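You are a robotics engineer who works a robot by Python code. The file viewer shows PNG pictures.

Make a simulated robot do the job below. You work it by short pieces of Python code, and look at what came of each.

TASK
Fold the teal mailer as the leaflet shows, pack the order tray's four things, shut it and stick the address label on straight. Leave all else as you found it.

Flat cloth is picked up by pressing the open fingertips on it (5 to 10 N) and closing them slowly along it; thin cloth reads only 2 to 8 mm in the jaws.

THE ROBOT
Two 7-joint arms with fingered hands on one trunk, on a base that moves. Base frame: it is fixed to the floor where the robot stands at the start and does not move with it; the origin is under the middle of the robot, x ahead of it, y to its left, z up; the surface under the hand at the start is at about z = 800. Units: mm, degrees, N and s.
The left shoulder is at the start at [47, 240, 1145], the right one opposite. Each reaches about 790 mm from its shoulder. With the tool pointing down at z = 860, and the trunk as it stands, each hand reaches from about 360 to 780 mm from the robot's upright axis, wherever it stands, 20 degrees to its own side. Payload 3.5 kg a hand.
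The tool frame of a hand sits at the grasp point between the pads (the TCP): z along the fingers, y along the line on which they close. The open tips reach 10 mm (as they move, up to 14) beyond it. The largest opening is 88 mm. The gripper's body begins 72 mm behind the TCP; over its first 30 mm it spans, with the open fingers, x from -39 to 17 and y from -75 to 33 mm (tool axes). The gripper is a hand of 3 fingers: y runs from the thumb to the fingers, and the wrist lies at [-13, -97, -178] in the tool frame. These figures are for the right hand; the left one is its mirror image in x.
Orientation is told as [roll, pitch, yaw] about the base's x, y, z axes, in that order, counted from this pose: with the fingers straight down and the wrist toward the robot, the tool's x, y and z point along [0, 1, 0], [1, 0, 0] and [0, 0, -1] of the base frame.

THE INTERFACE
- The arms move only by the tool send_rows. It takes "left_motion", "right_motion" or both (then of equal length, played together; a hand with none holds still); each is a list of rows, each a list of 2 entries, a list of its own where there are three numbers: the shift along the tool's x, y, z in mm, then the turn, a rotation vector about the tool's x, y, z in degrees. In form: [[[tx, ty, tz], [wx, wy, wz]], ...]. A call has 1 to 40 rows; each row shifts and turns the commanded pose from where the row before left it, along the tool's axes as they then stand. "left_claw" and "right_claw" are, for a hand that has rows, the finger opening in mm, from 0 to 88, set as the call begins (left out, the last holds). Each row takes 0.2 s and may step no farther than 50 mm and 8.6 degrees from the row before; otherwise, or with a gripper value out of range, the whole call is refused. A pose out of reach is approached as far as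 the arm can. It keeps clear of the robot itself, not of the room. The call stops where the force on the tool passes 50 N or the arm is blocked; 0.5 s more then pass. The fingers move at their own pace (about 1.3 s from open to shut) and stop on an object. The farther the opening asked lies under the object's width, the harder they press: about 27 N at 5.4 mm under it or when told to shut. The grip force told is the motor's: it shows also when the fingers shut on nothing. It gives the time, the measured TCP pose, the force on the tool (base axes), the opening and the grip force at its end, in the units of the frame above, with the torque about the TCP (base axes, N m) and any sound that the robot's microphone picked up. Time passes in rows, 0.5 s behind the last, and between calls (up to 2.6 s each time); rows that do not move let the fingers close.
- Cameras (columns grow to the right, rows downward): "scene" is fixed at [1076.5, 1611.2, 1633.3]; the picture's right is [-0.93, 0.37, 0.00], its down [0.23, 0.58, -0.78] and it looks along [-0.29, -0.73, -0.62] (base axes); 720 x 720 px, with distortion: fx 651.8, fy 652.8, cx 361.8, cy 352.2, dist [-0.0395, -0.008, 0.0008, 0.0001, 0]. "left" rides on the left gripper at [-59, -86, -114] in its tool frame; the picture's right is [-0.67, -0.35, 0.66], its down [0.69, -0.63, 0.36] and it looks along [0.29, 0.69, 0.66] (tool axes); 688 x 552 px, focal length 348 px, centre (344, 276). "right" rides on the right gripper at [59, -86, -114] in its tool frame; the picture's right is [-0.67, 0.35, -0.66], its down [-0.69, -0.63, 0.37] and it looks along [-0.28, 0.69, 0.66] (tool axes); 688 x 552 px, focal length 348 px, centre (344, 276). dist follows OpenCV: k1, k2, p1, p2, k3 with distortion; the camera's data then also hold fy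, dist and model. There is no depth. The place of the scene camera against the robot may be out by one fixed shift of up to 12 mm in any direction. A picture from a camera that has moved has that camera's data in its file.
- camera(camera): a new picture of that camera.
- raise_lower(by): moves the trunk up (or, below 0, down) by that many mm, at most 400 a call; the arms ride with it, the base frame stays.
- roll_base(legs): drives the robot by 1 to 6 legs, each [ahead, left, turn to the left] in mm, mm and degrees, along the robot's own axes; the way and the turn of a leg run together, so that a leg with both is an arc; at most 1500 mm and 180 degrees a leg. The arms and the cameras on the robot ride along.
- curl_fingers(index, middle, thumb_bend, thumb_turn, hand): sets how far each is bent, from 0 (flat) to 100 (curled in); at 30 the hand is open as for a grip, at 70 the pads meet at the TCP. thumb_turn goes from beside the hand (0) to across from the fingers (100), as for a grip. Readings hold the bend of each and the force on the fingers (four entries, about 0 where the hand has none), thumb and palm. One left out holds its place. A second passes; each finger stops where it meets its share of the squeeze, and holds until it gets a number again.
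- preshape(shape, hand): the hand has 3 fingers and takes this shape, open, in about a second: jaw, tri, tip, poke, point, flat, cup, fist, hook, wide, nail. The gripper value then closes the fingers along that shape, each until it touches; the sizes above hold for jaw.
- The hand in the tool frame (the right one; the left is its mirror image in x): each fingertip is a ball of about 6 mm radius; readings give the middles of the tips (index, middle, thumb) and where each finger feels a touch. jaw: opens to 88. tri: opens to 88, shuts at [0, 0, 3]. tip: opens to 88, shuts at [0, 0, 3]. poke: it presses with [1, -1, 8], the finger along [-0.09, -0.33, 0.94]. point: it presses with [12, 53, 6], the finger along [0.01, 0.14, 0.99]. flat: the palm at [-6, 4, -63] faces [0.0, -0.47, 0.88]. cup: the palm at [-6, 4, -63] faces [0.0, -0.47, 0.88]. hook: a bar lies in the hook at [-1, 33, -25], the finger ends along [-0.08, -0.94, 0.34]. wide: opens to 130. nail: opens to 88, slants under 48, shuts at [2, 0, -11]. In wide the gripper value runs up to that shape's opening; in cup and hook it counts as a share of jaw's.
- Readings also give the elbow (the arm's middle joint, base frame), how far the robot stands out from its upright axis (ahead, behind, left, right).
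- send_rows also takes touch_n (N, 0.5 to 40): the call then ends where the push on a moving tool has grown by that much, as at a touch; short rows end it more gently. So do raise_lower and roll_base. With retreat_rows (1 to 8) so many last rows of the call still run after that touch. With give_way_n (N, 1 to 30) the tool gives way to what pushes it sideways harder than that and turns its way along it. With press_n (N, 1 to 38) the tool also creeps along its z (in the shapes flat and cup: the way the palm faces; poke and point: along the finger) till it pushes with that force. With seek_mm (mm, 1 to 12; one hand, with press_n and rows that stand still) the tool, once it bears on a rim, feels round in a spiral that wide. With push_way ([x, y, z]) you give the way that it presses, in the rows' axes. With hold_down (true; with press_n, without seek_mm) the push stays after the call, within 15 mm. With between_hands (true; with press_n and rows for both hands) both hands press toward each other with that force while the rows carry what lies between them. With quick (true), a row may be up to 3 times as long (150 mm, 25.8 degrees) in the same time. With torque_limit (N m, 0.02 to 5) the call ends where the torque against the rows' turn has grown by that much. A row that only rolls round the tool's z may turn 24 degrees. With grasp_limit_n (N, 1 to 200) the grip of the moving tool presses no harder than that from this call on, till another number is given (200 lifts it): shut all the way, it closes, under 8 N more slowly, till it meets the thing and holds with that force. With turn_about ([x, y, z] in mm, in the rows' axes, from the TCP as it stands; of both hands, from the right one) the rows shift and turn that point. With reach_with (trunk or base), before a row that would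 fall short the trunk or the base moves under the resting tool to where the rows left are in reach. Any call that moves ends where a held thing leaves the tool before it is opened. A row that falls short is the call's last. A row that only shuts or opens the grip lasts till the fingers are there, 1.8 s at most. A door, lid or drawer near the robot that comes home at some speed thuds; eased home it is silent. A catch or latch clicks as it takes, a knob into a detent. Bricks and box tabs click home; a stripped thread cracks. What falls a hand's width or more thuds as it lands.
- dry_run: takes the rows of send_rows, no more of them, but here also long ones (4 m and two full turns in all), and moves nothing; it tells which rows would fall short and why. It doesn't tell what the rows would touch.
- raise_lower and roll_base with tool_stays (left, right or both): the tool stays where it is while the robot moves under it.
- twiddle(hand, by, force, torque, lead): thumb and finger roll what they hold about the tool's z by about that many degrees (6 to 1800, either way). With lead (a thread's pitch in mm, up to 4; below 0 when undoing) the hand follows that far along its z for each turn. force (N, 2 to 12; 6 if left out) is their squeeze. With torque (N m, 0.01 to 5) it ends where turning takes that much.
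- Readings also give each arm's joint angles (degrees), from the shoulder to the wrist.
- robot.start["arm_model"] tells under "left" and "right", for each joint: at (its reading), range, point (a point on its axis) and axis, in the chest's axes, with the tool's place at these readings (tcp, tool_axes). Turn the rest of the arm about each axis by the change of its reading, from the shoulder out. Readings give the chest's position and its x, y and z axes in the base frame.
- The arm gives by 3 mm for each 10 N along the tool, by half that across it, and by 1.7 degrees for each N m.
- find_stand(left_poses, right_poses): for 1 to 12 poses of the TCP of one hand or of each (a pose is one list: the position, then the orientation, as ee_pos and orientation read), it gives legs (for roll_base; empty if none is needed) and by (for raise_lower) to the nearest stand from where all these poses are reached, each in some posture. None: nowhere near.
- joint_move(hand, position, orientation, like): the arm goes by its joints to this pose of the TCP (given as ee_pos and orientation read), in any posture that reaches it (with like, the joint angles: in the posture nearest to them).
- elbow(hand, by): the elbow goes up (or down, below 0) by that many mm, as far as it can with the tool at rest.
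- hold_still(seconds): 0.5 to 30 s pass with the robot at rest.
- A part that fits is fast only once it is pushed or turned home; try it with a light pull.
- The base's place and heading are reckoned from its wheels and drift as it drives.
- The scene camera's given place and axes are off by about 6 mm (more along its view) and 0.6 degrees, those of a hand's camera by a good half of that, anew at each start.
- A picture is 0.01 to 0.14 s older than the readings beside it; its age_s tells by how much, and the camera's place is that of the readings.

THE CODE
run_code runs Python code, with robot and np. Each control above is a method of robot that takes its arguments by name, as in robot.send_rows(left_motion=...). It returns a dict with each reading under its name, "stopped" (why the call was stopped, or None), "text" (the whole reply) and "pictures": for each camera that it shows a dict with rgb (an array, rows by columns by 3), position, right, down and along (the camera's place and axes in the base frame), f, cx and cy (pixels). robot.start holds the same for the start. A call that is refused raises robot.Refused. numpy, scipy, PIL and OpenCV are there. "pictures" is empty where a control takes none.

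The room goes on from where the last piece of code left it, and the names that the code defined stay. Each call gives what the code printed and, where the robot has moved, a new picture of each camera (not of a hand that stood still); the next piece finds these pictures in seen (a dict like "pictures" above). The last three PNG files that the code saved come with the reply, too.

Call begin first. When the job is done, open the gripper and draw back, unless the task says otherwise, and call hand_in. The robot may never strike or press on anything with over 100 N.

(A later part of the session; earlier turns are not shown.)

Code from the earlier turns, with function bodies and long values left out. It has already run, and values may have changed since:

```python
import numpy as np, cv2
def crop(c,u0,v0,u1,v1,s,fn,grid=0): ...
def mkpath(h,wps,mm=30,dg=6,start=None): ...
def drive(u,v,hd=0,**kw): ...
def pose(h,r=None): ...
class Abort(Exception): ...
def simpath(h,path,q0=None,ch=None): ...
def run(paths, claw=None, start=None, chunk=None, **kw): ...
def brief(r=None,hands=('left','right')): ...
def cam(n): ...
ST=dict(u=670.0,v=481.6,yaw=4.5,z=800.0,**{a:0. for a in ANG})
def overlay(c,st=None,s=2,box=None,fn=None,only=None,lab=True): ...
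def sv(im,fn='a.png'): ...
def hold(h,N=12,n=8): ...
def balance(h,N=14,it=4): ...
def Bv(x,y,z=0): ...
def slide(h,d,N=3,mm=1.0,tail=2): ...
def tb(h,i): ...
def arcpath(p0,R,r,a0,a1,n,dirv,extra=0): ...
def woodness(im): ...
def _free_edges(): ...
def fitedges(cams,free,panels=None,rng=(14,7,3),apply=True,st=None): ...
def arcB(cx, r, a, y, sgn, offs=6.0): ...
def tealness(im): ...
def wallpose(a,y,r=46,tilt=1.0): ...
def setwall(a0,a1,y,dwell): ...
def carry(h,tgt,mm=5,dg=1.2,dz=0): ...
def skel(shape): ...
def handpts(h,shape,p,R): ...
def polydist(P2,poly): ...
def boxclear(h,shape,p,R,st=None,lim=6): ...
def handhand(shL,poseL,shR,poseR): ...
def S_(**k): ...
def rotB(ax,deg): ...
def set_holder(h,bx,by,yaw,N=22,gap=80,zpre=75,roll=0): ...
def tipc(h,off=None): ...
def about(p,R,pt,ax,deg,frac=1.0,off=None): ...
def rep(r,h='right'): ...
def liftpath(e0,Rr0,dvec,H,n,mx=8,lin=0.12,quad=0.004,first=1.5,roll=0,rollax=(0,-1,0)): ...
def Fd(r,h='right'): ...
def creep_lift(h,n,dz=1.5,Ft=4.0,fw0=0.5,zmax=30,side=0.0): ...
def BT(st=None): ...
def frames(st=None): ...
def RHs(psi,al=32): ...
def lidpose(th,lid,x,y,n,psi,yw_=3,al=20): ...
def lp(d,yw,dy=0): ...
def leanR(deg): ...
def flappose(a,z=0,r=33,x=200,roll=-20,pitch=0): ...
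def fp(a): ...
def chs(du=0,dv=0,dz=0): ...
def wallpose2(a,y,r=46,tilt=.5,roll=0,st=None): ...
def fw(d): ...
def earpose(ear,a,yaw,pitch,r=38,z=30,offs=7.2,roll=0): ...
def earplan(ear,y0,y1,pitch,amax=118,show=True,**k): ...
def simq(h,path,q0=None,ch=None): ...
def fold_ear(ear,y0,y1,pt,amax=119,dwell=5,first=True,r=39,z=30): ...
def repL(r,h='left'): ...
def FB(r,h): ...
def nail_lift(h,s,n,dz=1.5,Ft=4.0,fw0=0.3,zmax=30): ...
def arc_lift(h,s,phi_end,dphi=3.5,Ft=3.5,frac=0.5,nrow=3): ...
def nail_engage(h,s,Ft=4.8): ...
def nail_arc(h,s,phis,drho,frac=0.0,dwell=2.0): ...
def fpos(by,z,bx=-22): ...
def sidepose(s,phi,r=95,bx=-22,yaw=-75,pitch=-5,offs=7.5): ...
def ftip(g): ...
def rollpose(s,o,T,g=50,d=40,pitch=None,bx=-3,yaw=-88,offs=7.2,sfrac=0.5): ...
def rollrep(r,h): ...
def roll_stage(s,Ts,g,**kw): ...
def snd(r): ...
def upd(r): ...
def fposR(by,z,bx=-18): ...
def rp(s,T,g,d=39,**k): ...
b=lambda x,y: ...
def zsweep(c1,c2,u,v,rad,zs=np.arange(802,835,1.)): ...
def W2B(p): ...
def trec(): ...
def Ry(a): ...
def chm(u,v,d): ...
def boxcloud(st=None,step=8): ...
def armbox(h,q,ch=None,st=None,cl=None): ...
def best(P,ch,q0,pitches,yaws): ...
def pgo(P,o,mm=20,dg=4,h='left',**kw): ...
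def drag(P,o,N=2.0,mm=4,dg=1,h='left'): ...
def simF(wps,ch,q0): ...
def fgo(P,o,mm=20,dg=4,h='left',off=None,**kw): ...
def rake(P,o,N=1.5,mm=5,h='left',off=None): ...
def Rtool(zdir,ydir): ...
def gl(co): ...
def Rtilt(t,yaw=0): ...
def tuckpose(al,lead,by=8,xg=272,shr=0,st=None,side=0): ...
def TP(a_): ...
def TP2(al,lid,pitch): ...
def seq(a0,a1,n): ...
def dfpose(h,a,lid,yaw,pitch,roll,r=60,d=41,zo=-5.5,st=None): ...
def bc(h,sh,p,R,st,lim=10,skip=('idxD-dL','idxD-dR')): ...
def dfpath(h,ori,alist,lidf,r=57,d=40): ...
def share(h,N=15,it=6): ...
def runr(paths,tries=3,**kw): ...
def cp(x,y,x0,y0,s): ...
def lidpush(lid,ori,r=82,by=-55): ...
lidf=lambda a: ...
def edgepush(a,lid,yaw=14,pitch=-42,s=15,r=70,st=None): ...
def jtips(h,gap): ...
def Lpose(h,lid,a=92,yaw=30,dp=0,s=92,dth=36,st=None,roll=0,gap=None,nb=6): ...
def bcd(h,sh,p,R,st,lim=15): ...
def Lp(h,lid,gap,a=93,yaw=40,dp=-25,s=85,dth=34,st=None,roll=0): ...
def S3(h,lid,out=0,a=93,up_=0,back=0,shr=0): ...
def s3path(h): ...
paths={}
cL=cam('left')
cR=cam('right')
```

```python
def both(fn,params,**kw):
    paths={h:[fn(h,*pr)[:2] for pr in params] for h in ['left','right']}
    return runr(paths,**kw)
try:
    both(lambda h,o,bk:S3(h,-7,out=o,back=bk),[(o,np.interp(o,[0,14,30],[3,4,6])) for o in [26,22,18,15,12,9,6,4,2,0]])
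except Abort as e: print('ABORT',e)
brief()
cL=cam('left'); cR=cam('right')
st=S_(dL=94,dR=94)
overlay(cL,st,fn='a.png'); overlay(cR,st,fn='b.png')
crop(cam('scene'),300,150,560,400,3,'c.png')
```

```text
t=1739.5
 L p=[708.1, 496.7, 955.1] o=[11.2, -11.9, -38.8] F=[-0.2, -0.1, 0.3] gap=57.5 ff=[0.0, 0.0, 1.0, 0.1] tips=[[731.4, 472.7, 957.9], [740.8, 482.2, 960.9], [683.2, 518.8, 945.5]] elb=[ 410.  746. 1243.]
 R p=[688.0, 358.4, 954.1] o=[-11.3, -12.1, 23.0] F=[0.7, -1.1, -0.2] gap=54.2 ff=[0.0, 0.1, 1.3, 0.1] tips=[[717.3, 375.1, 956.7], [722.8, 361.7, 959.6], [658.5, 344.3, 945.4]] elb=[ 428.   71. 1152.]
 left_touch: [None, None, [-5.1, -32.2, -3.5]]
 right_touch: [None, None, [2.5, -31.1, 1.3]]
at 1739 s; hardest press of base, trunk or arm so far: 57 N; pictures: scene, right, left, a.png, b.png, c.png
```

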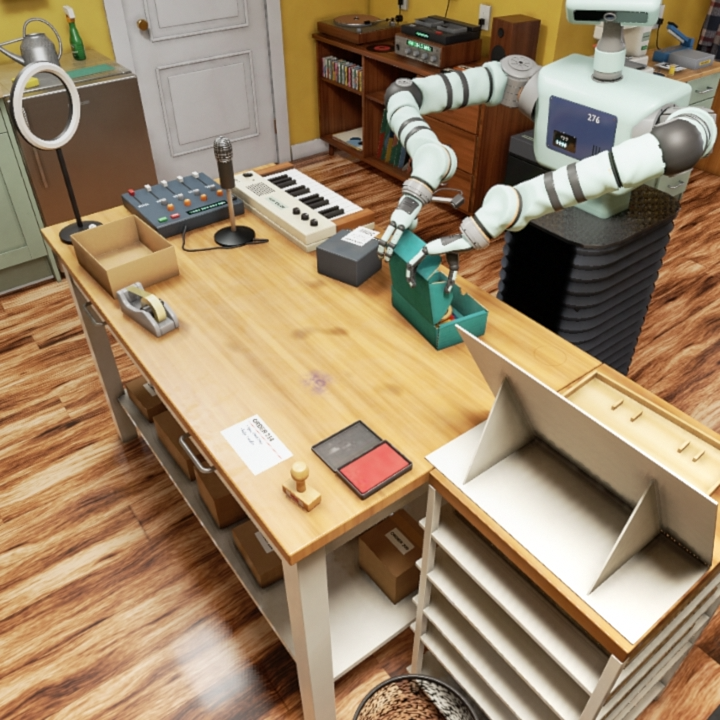

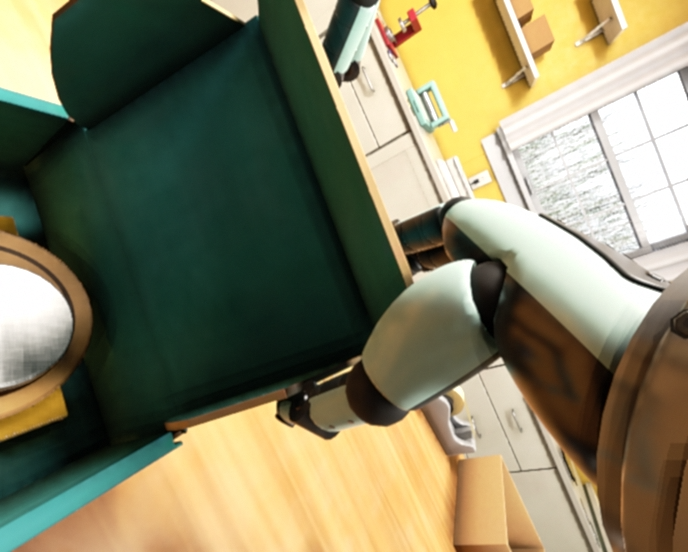

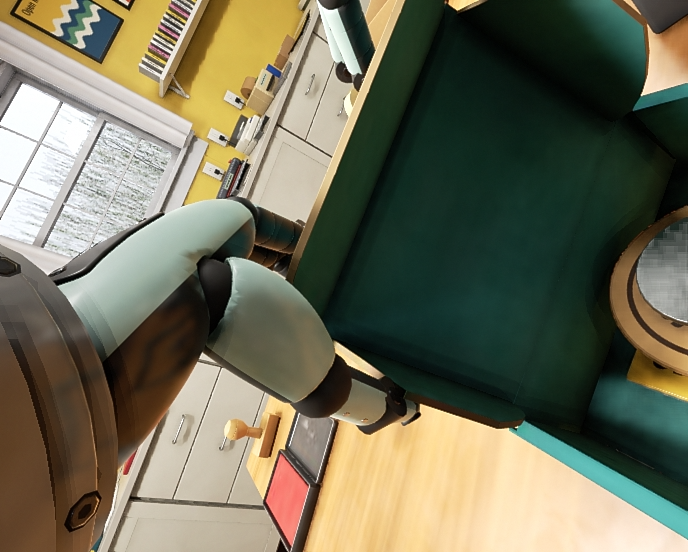

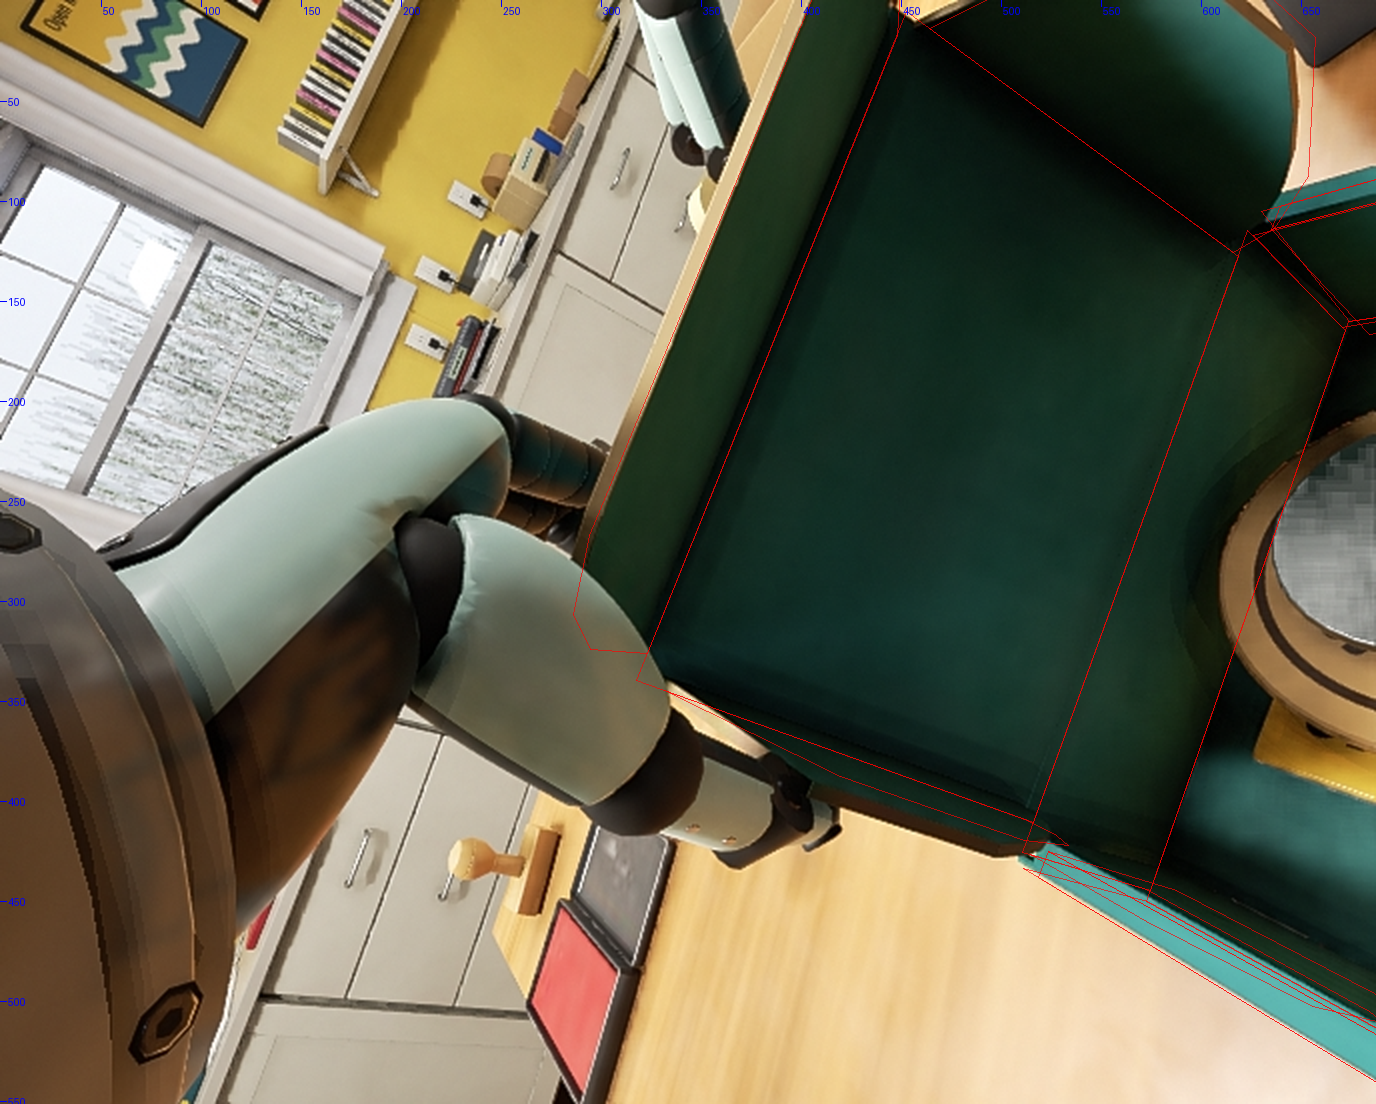

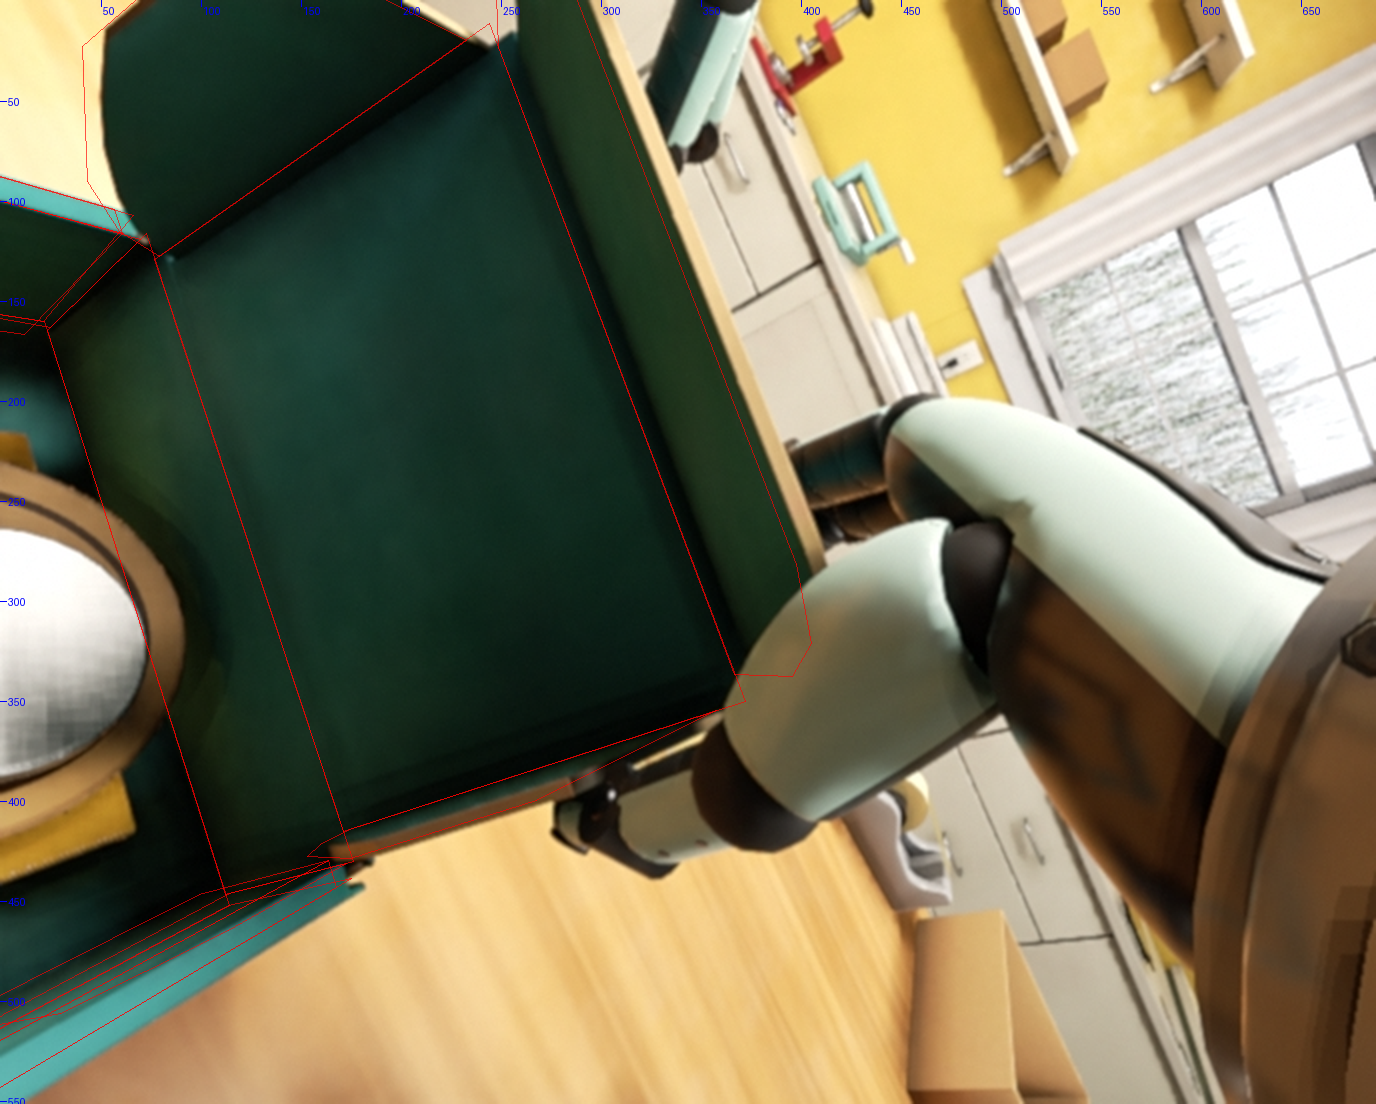

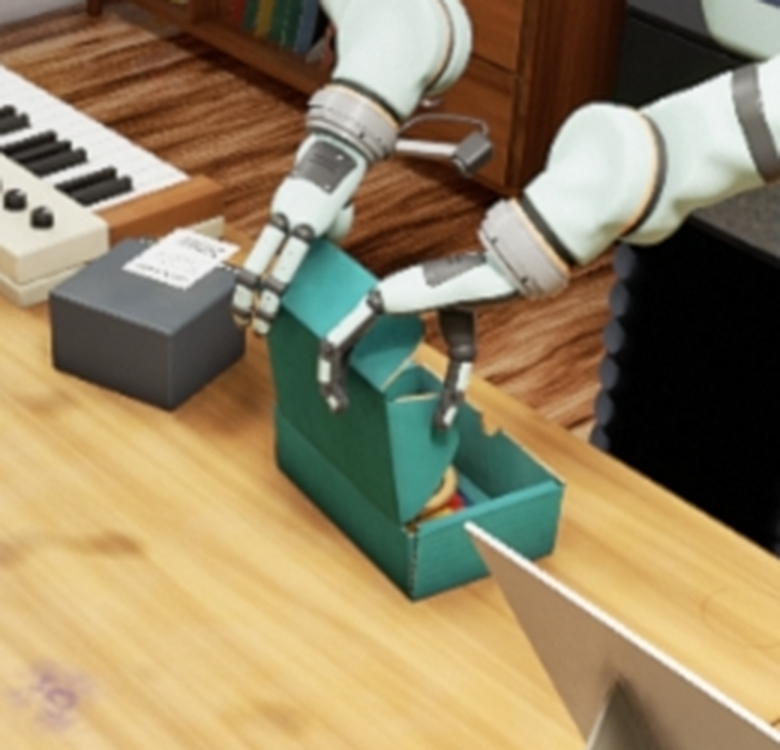

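```python
OUT={'left':-4.5,'right':-2.0}
def S3b(h,lid,back=2,shr=0,dout=0): return S3(h,lid,out=OUT[h]+dout,back=back,shr=shr)
try:
    both(S3b,[(-7,3,0,2),(-7,3,0,0),(-5,2,0.3),(-3,1,0.6),(-1,1,0.9),(1,1,1.2)])
except Abort as e: print('ABORT',e)
brief()
cL=cam('left'); cR=cam('right')
st=S_(dL=92,dR=92,lid=0)
overlay(cL,st,fn='a.png'); overlay(cR,st,fn='b.png')
crop(cam('scene'),300,150,560,400,3,'c.png')
```

```text
t=1741.1
 L p=[691.2, 493.7, 954.6] o=[15.2, -18.5, -39.7] F=[0.0, 1.6, 0.2] gap=54.5 ff=[0.0, 0.0, 1.3, 0.0] tips=[[714.0, 469.9, 961.0], [722.8, 479.5, 964.9], [667.3, 514.2, 942.4]] elb=[ 400.  775. 1206.]
 R p=[672.1, 363.4, 955.7] o=[-15.0, -18.5, 23.8] F=[0.3, -1.9, 0.7] gap=53.1 ff=[0.0, 0.0, 1.3, 0.0] tips=[[700.9, 380.1, 961.8], [705.9, 366.8, 965.6], [643.8, 350.1, 943.2]] elb=[ 427.   63. 1141.]
 left_touch: [None, None, [-3.8, -31.2, 3.2]]
 right_touch: [None, None, [3.8, -30.0, 1.8]]
at 1741 s; hardest press of base, trunk or arm so far: 57 N; pictures: scene, right, left, a.png, b.png, c.png
```

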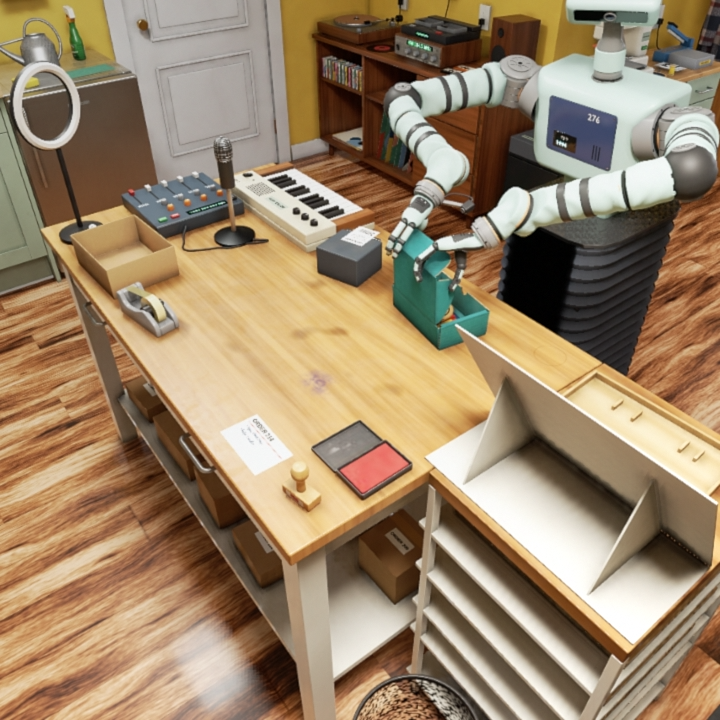

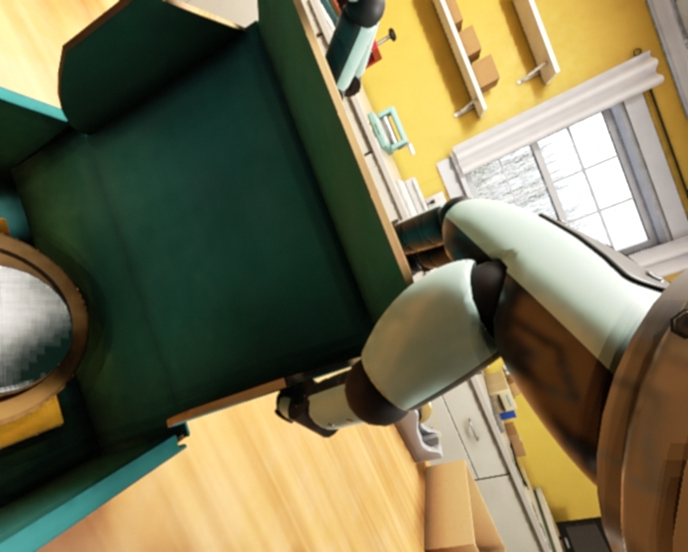

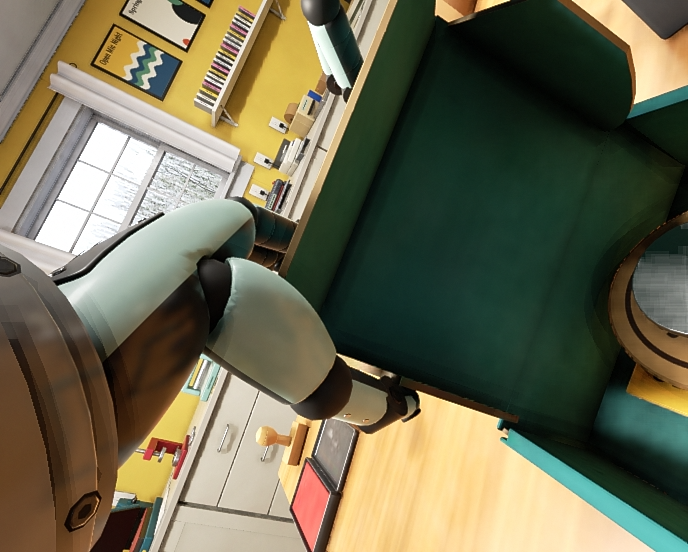

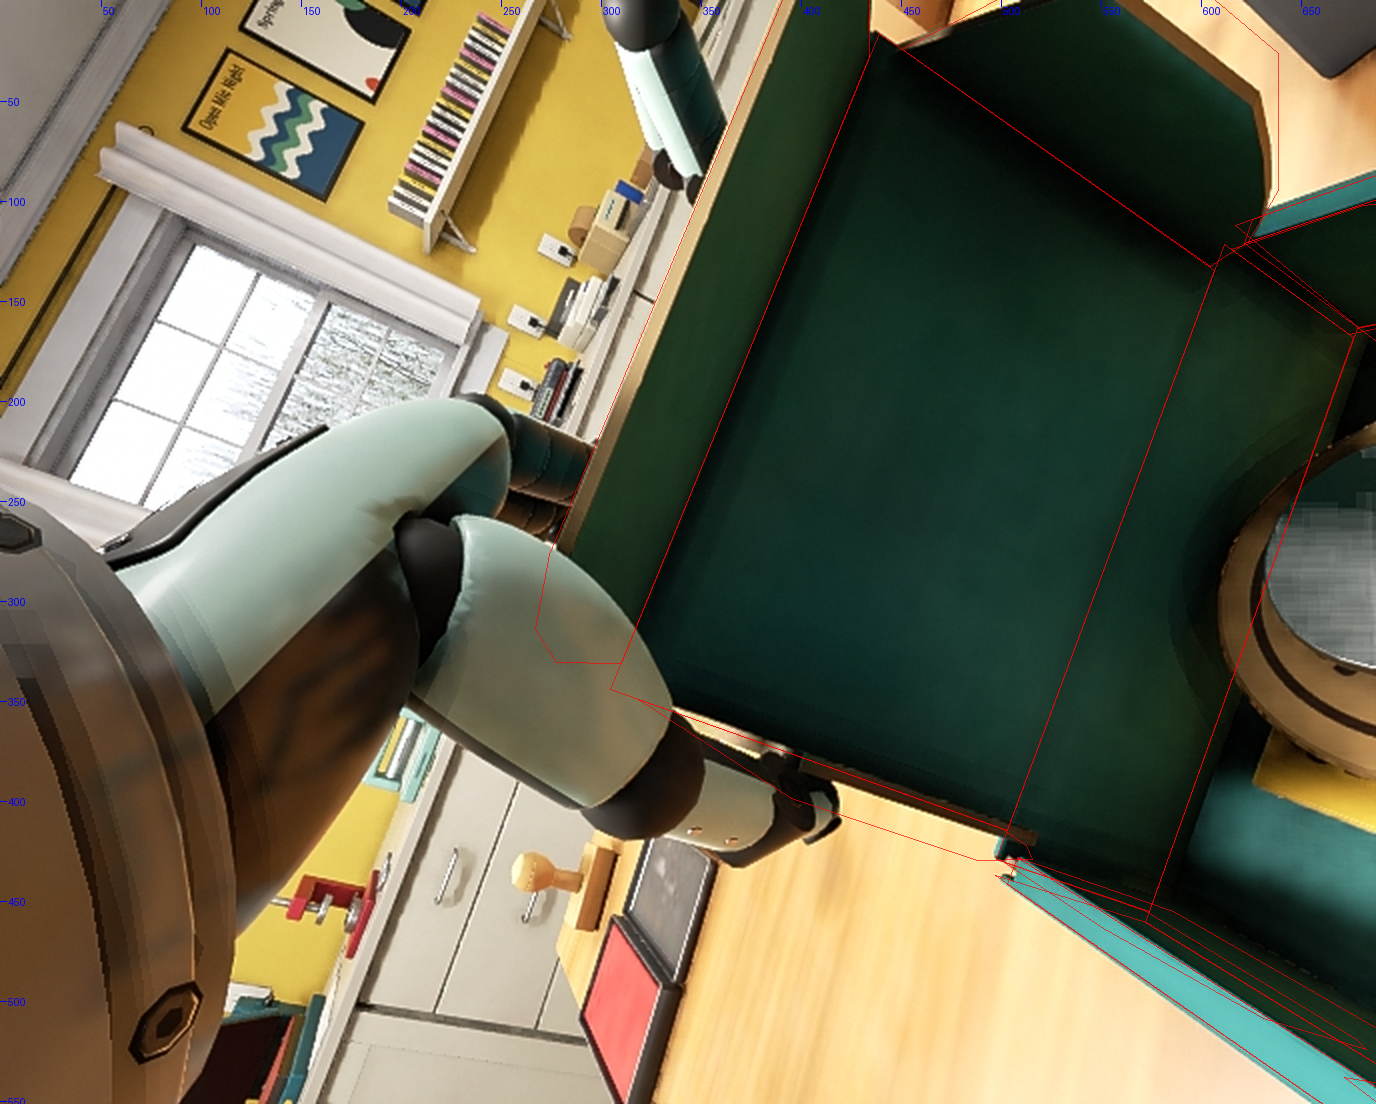

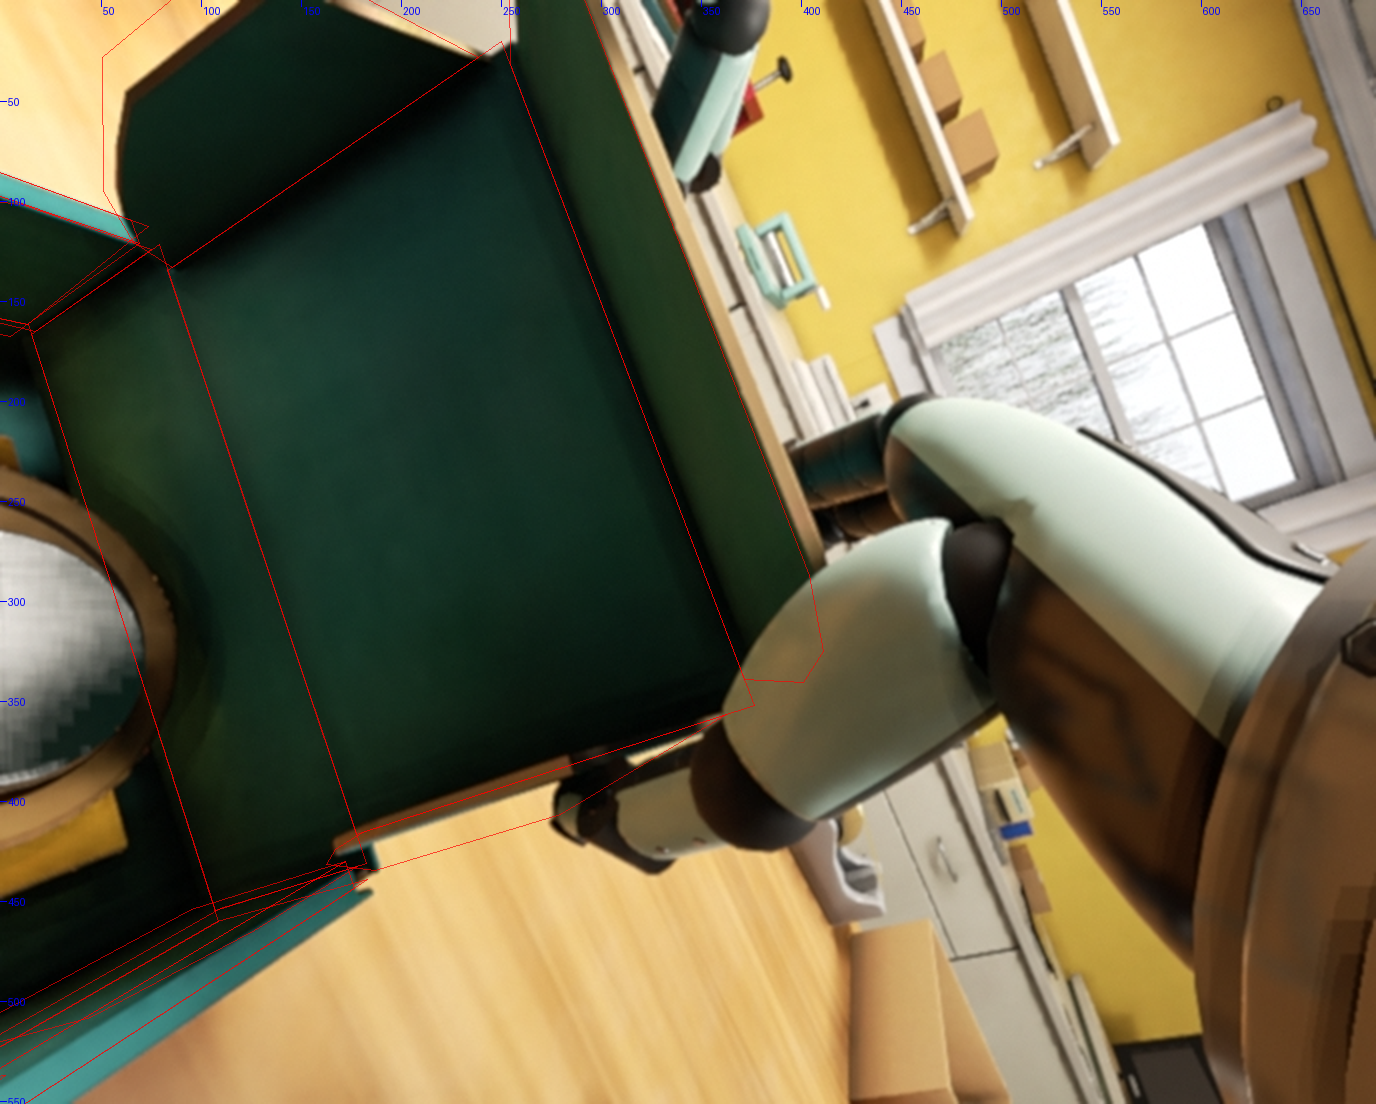

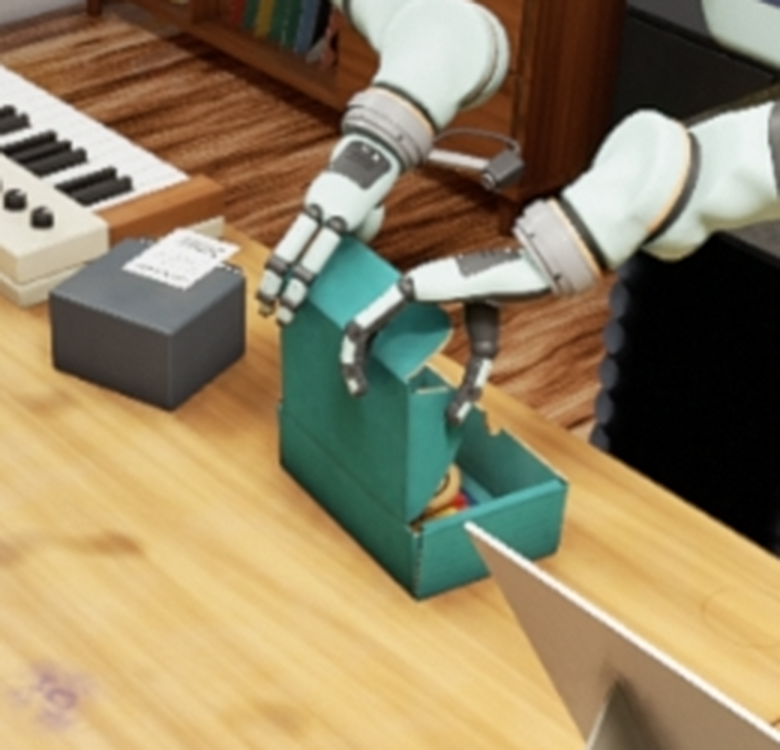

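```python
ST['u']-=1.5
OUT={'left':-3.3,'right':-1.0}
try:
    both(S3b,[(l,1-(l-1)*0.12,1.5+(l-1)*0.22) for l in np.arange(2,26,2)])
except Abort as e: print('ABORT',e)
brief()
cL=cam('left'); cR=cam('right')
st=S_(dL=95,dR=95,lid=23)
overlay(cL,st,fn='a.png'); overlay(cR,st,fn='b.png')
crop(cam('scene'),300,150,560,400,3,'c.png')
```

```text
t=1744.0
 L p=[651.8, 499.1, 939.6] o=[28.0, -34.0, -44.6] F=[0.7, 0.9, 3.4] gap=59.1 ff=[2.7, 0.0, 1.0, 0.1] tips=[[671.4, 475.9, 953.9], [678.4, 485.7, 960.2], [633.3, 519.7, 917.4]] elb=[ 376.  816. 1128.]
 R p=[633.9, 366.7, 939.5] o=[-28.0, -33.9, 29.1] F=[-0.4, -0.2, 0.7] gap=54.6 ff=[0.2, 0.1, 0.8, 0.0] tips=[[659.4, 383.8, 953.6], [662.8, 370.8, 959.6], [611.4, 353.0, 917.7]] elb=[ 417.   64. 1091.]
 left_touch: [[-8.5, 33.8, -18.8], None, [-5.5, -30.9, 3.6]]
 right_touch: [None, None, [4.2, -30.1, 1.5]]
at 1744 s; hardest press of base, trunk or arm so far: 57 N; pictures: scene, right, left, a.png, b.png, c.png
```

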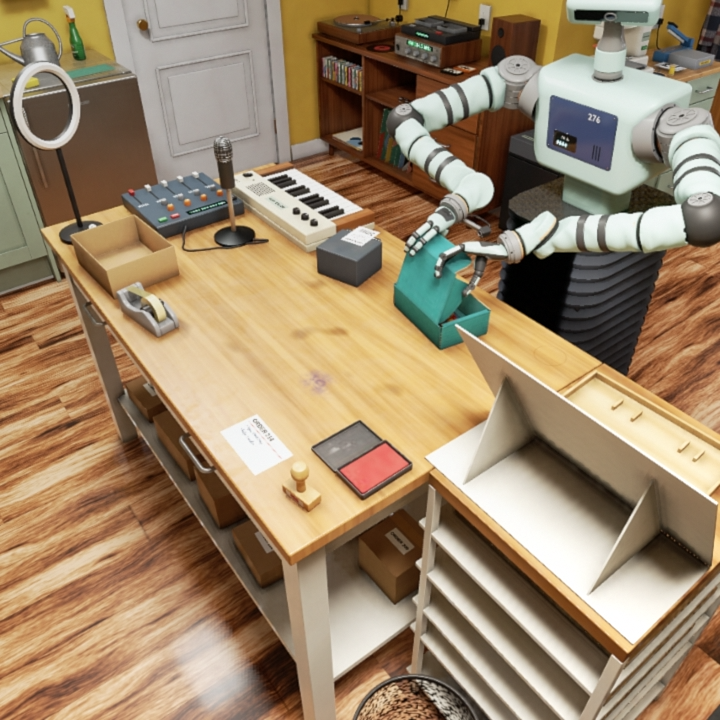

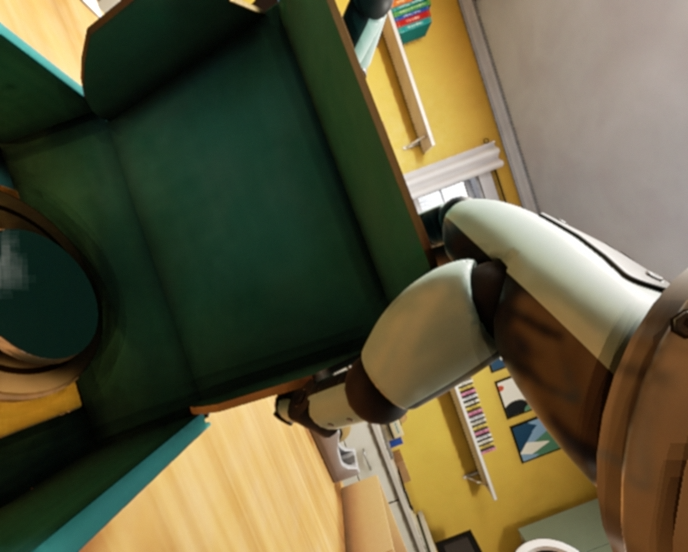

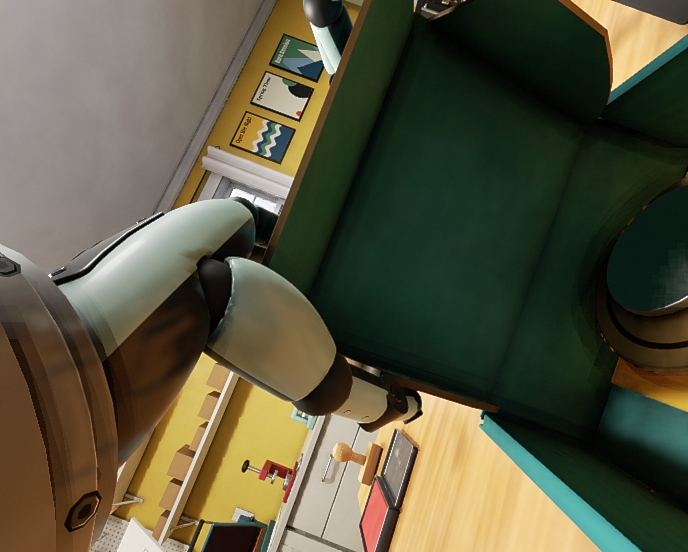

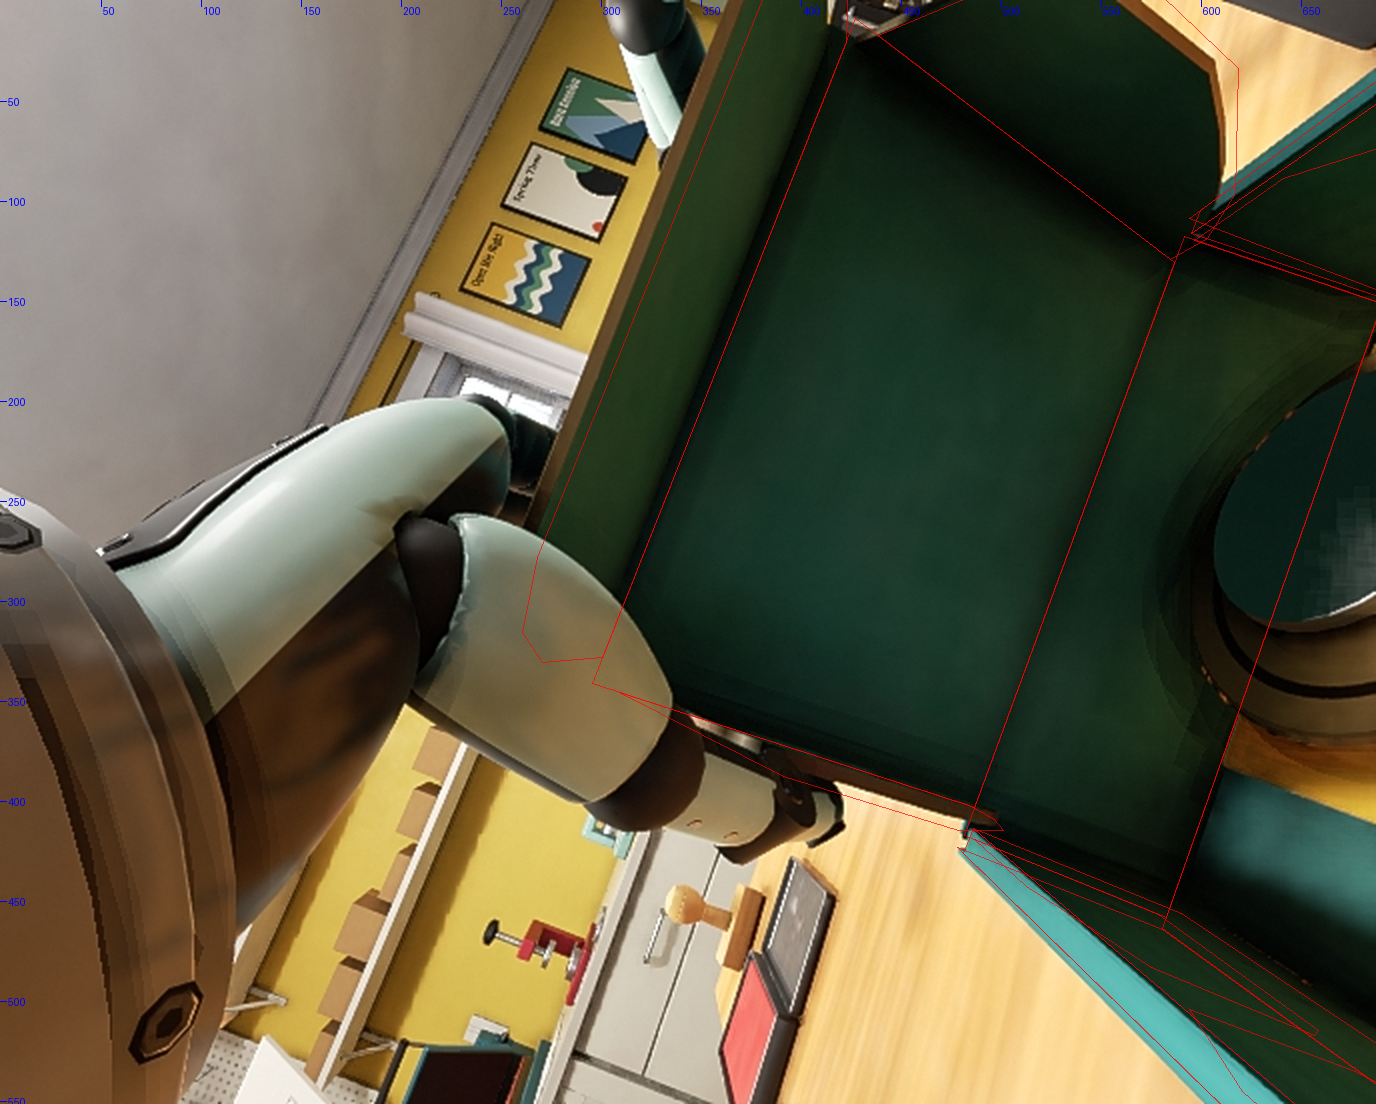

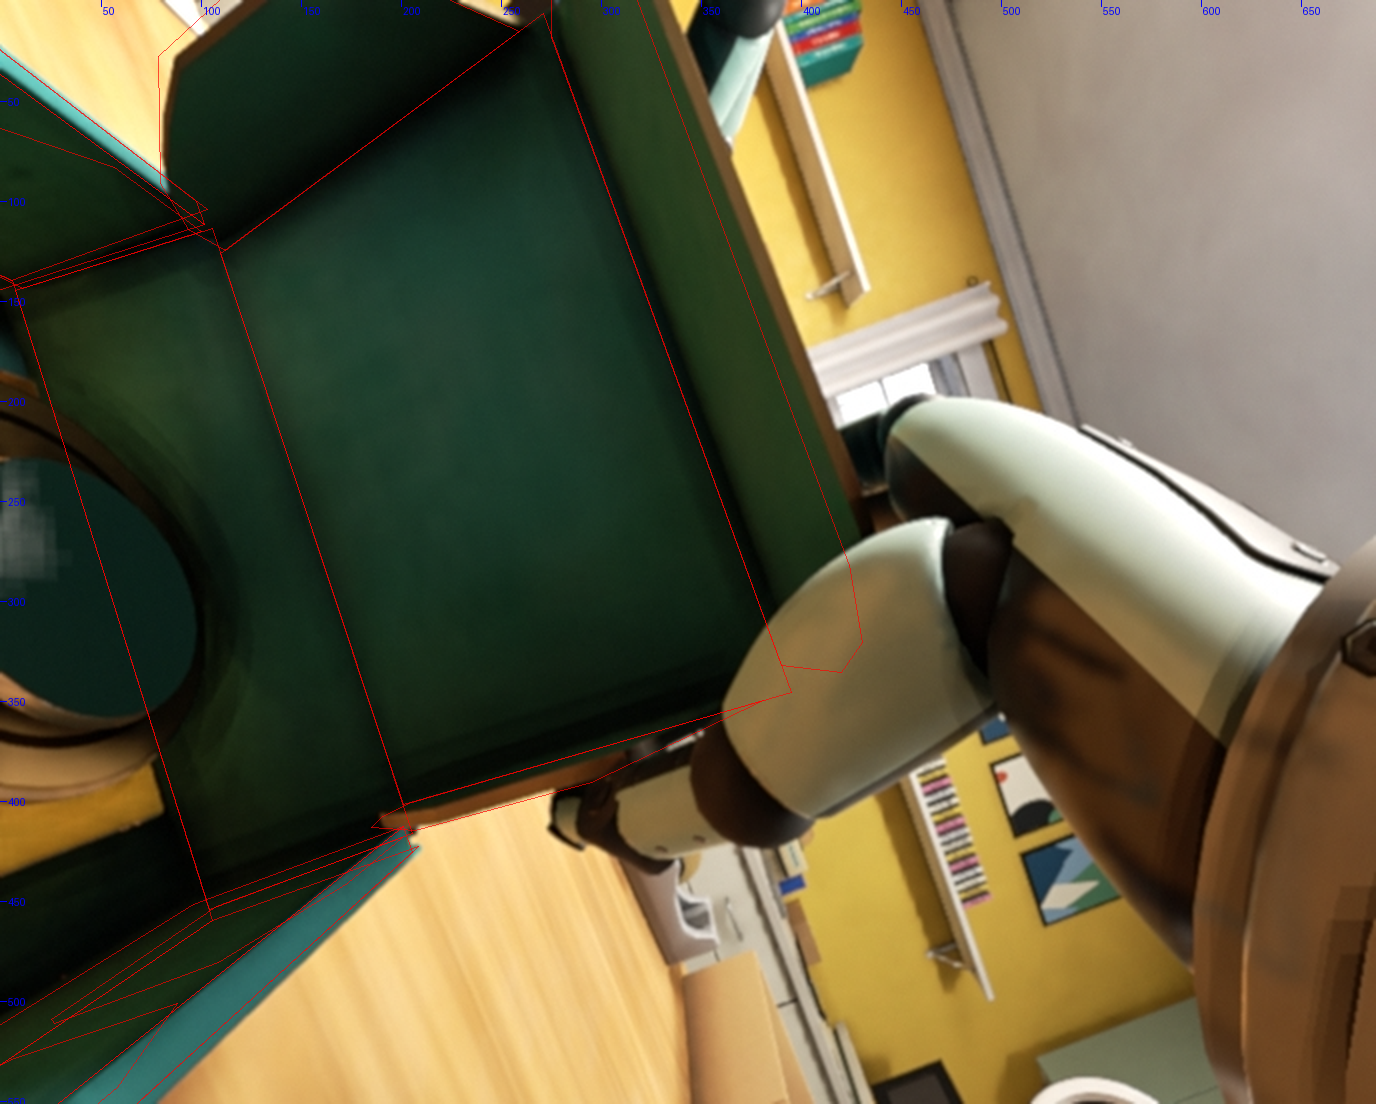

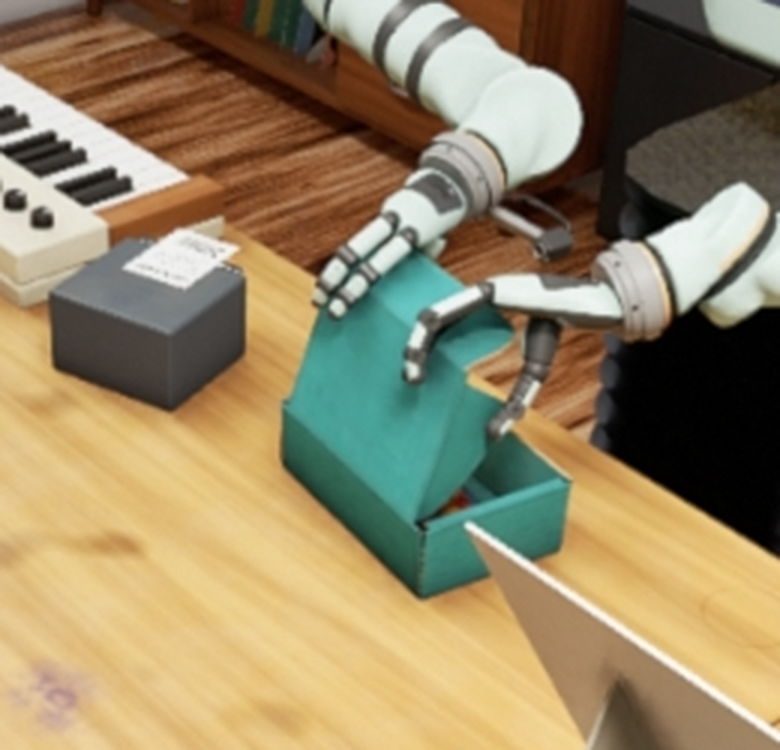

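```python
prm=[(l,-1.8+(l-24)*0.05,6.5,np.interp(l,[30,50],[0,2.5])) for l in np.arange(26,55,2)]
for h in ['left','right']:
    pth=[S3b(h,*pr)[:2] for pr in prm]
    print(h,simpath(h,pth), boxclear(h,'jaw55',*pth[-1],S_(lid=52,dL=92,dR=92),10))
print(handhand('jaw55',S3b('left',*prm[-1])[:2],'jaw55',S3b('right',*prm[-1])[:2]))
try:
    both(S3b,prm)
except Abort as e: print('ABORT',e)
brief()
cL=cam('left'); cR=cam('right')
st=S_(dL=92,dR=92,lid=51)
overlay(cL,st,fn='a.png'); overlay(cR,st,fn='b.png')
crop(cam('scene'),300,150,560,400,3,'c.png')
```

```text
left {'clear': (30, 'cam', 'table'), 'err': 0.0, 'margin': 30, 'elbow_z': 1038, 'q': array([ 58.,  52., -86., 110., -32., -76., 110.])} idxM-lid:-5o idxP-lid:-4i idxD-lid:-1o idxP-tuck:-6o idxM-tuck:-5o thB-tuck:2i palm-tuck:7o idxD-tuck:9i thM-dL:-4o thD-dL:-3o
right {'clear': (30, 'cam', 'table'), 'err': 0.2, 'margin': 35, 'elbow_z': 1019, 'q': array([  67.,   28.,  -93.,  102.,    1., -116.,  116.])} idxM-lid:-5o idxP-lid:-4i idxD-lid:-1o idxP-tuck:-6o idxM-tuck:-5o thB-tuck:3i palm-tuck:7o idxD-tuck:9i thM-dR:-3o thD-dR:-2o
cam/cam:44
t=1747.6
 L p=[618.9, 507.5, 903.1] o=[50.3, -48.7, -57.2] F=[-2.4, 1.0, 4.7] gap=43.3 ff=[4.2, 0.1, 0.8, 0.0] tips=[[630.5, 487.7, 921.2], [633.1, 501.0, 926.2], [610.3, 524.1, 880.2]] elb=[ 344.  813. 1041.]
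 R p=[601.9, 367.7, 904.6] o=[-50.4, -48.6, 41.7] F=[-0.3, -0.3, -1.2] gap=53.8 ff=[0.3, 0.0, 0.8, 0.0] tips=[[621.5, 385.5, 925.7], [621.6, 373.1, 933.5], [586.8, 352.1, 877.7]] elb=[ 396.   91. 1022.]
 left_touch: [[-9.3, 32.1, -32.4], None, [-3.9, -25.1, 1.7]]
 right_touch: [None, None, [5.5, -33.9, -20.7]]
at 1748 s; hardest press of base, trunk or arm so far: 57 N; pictures: scene, right, left, a.png, b.png, c.png
```

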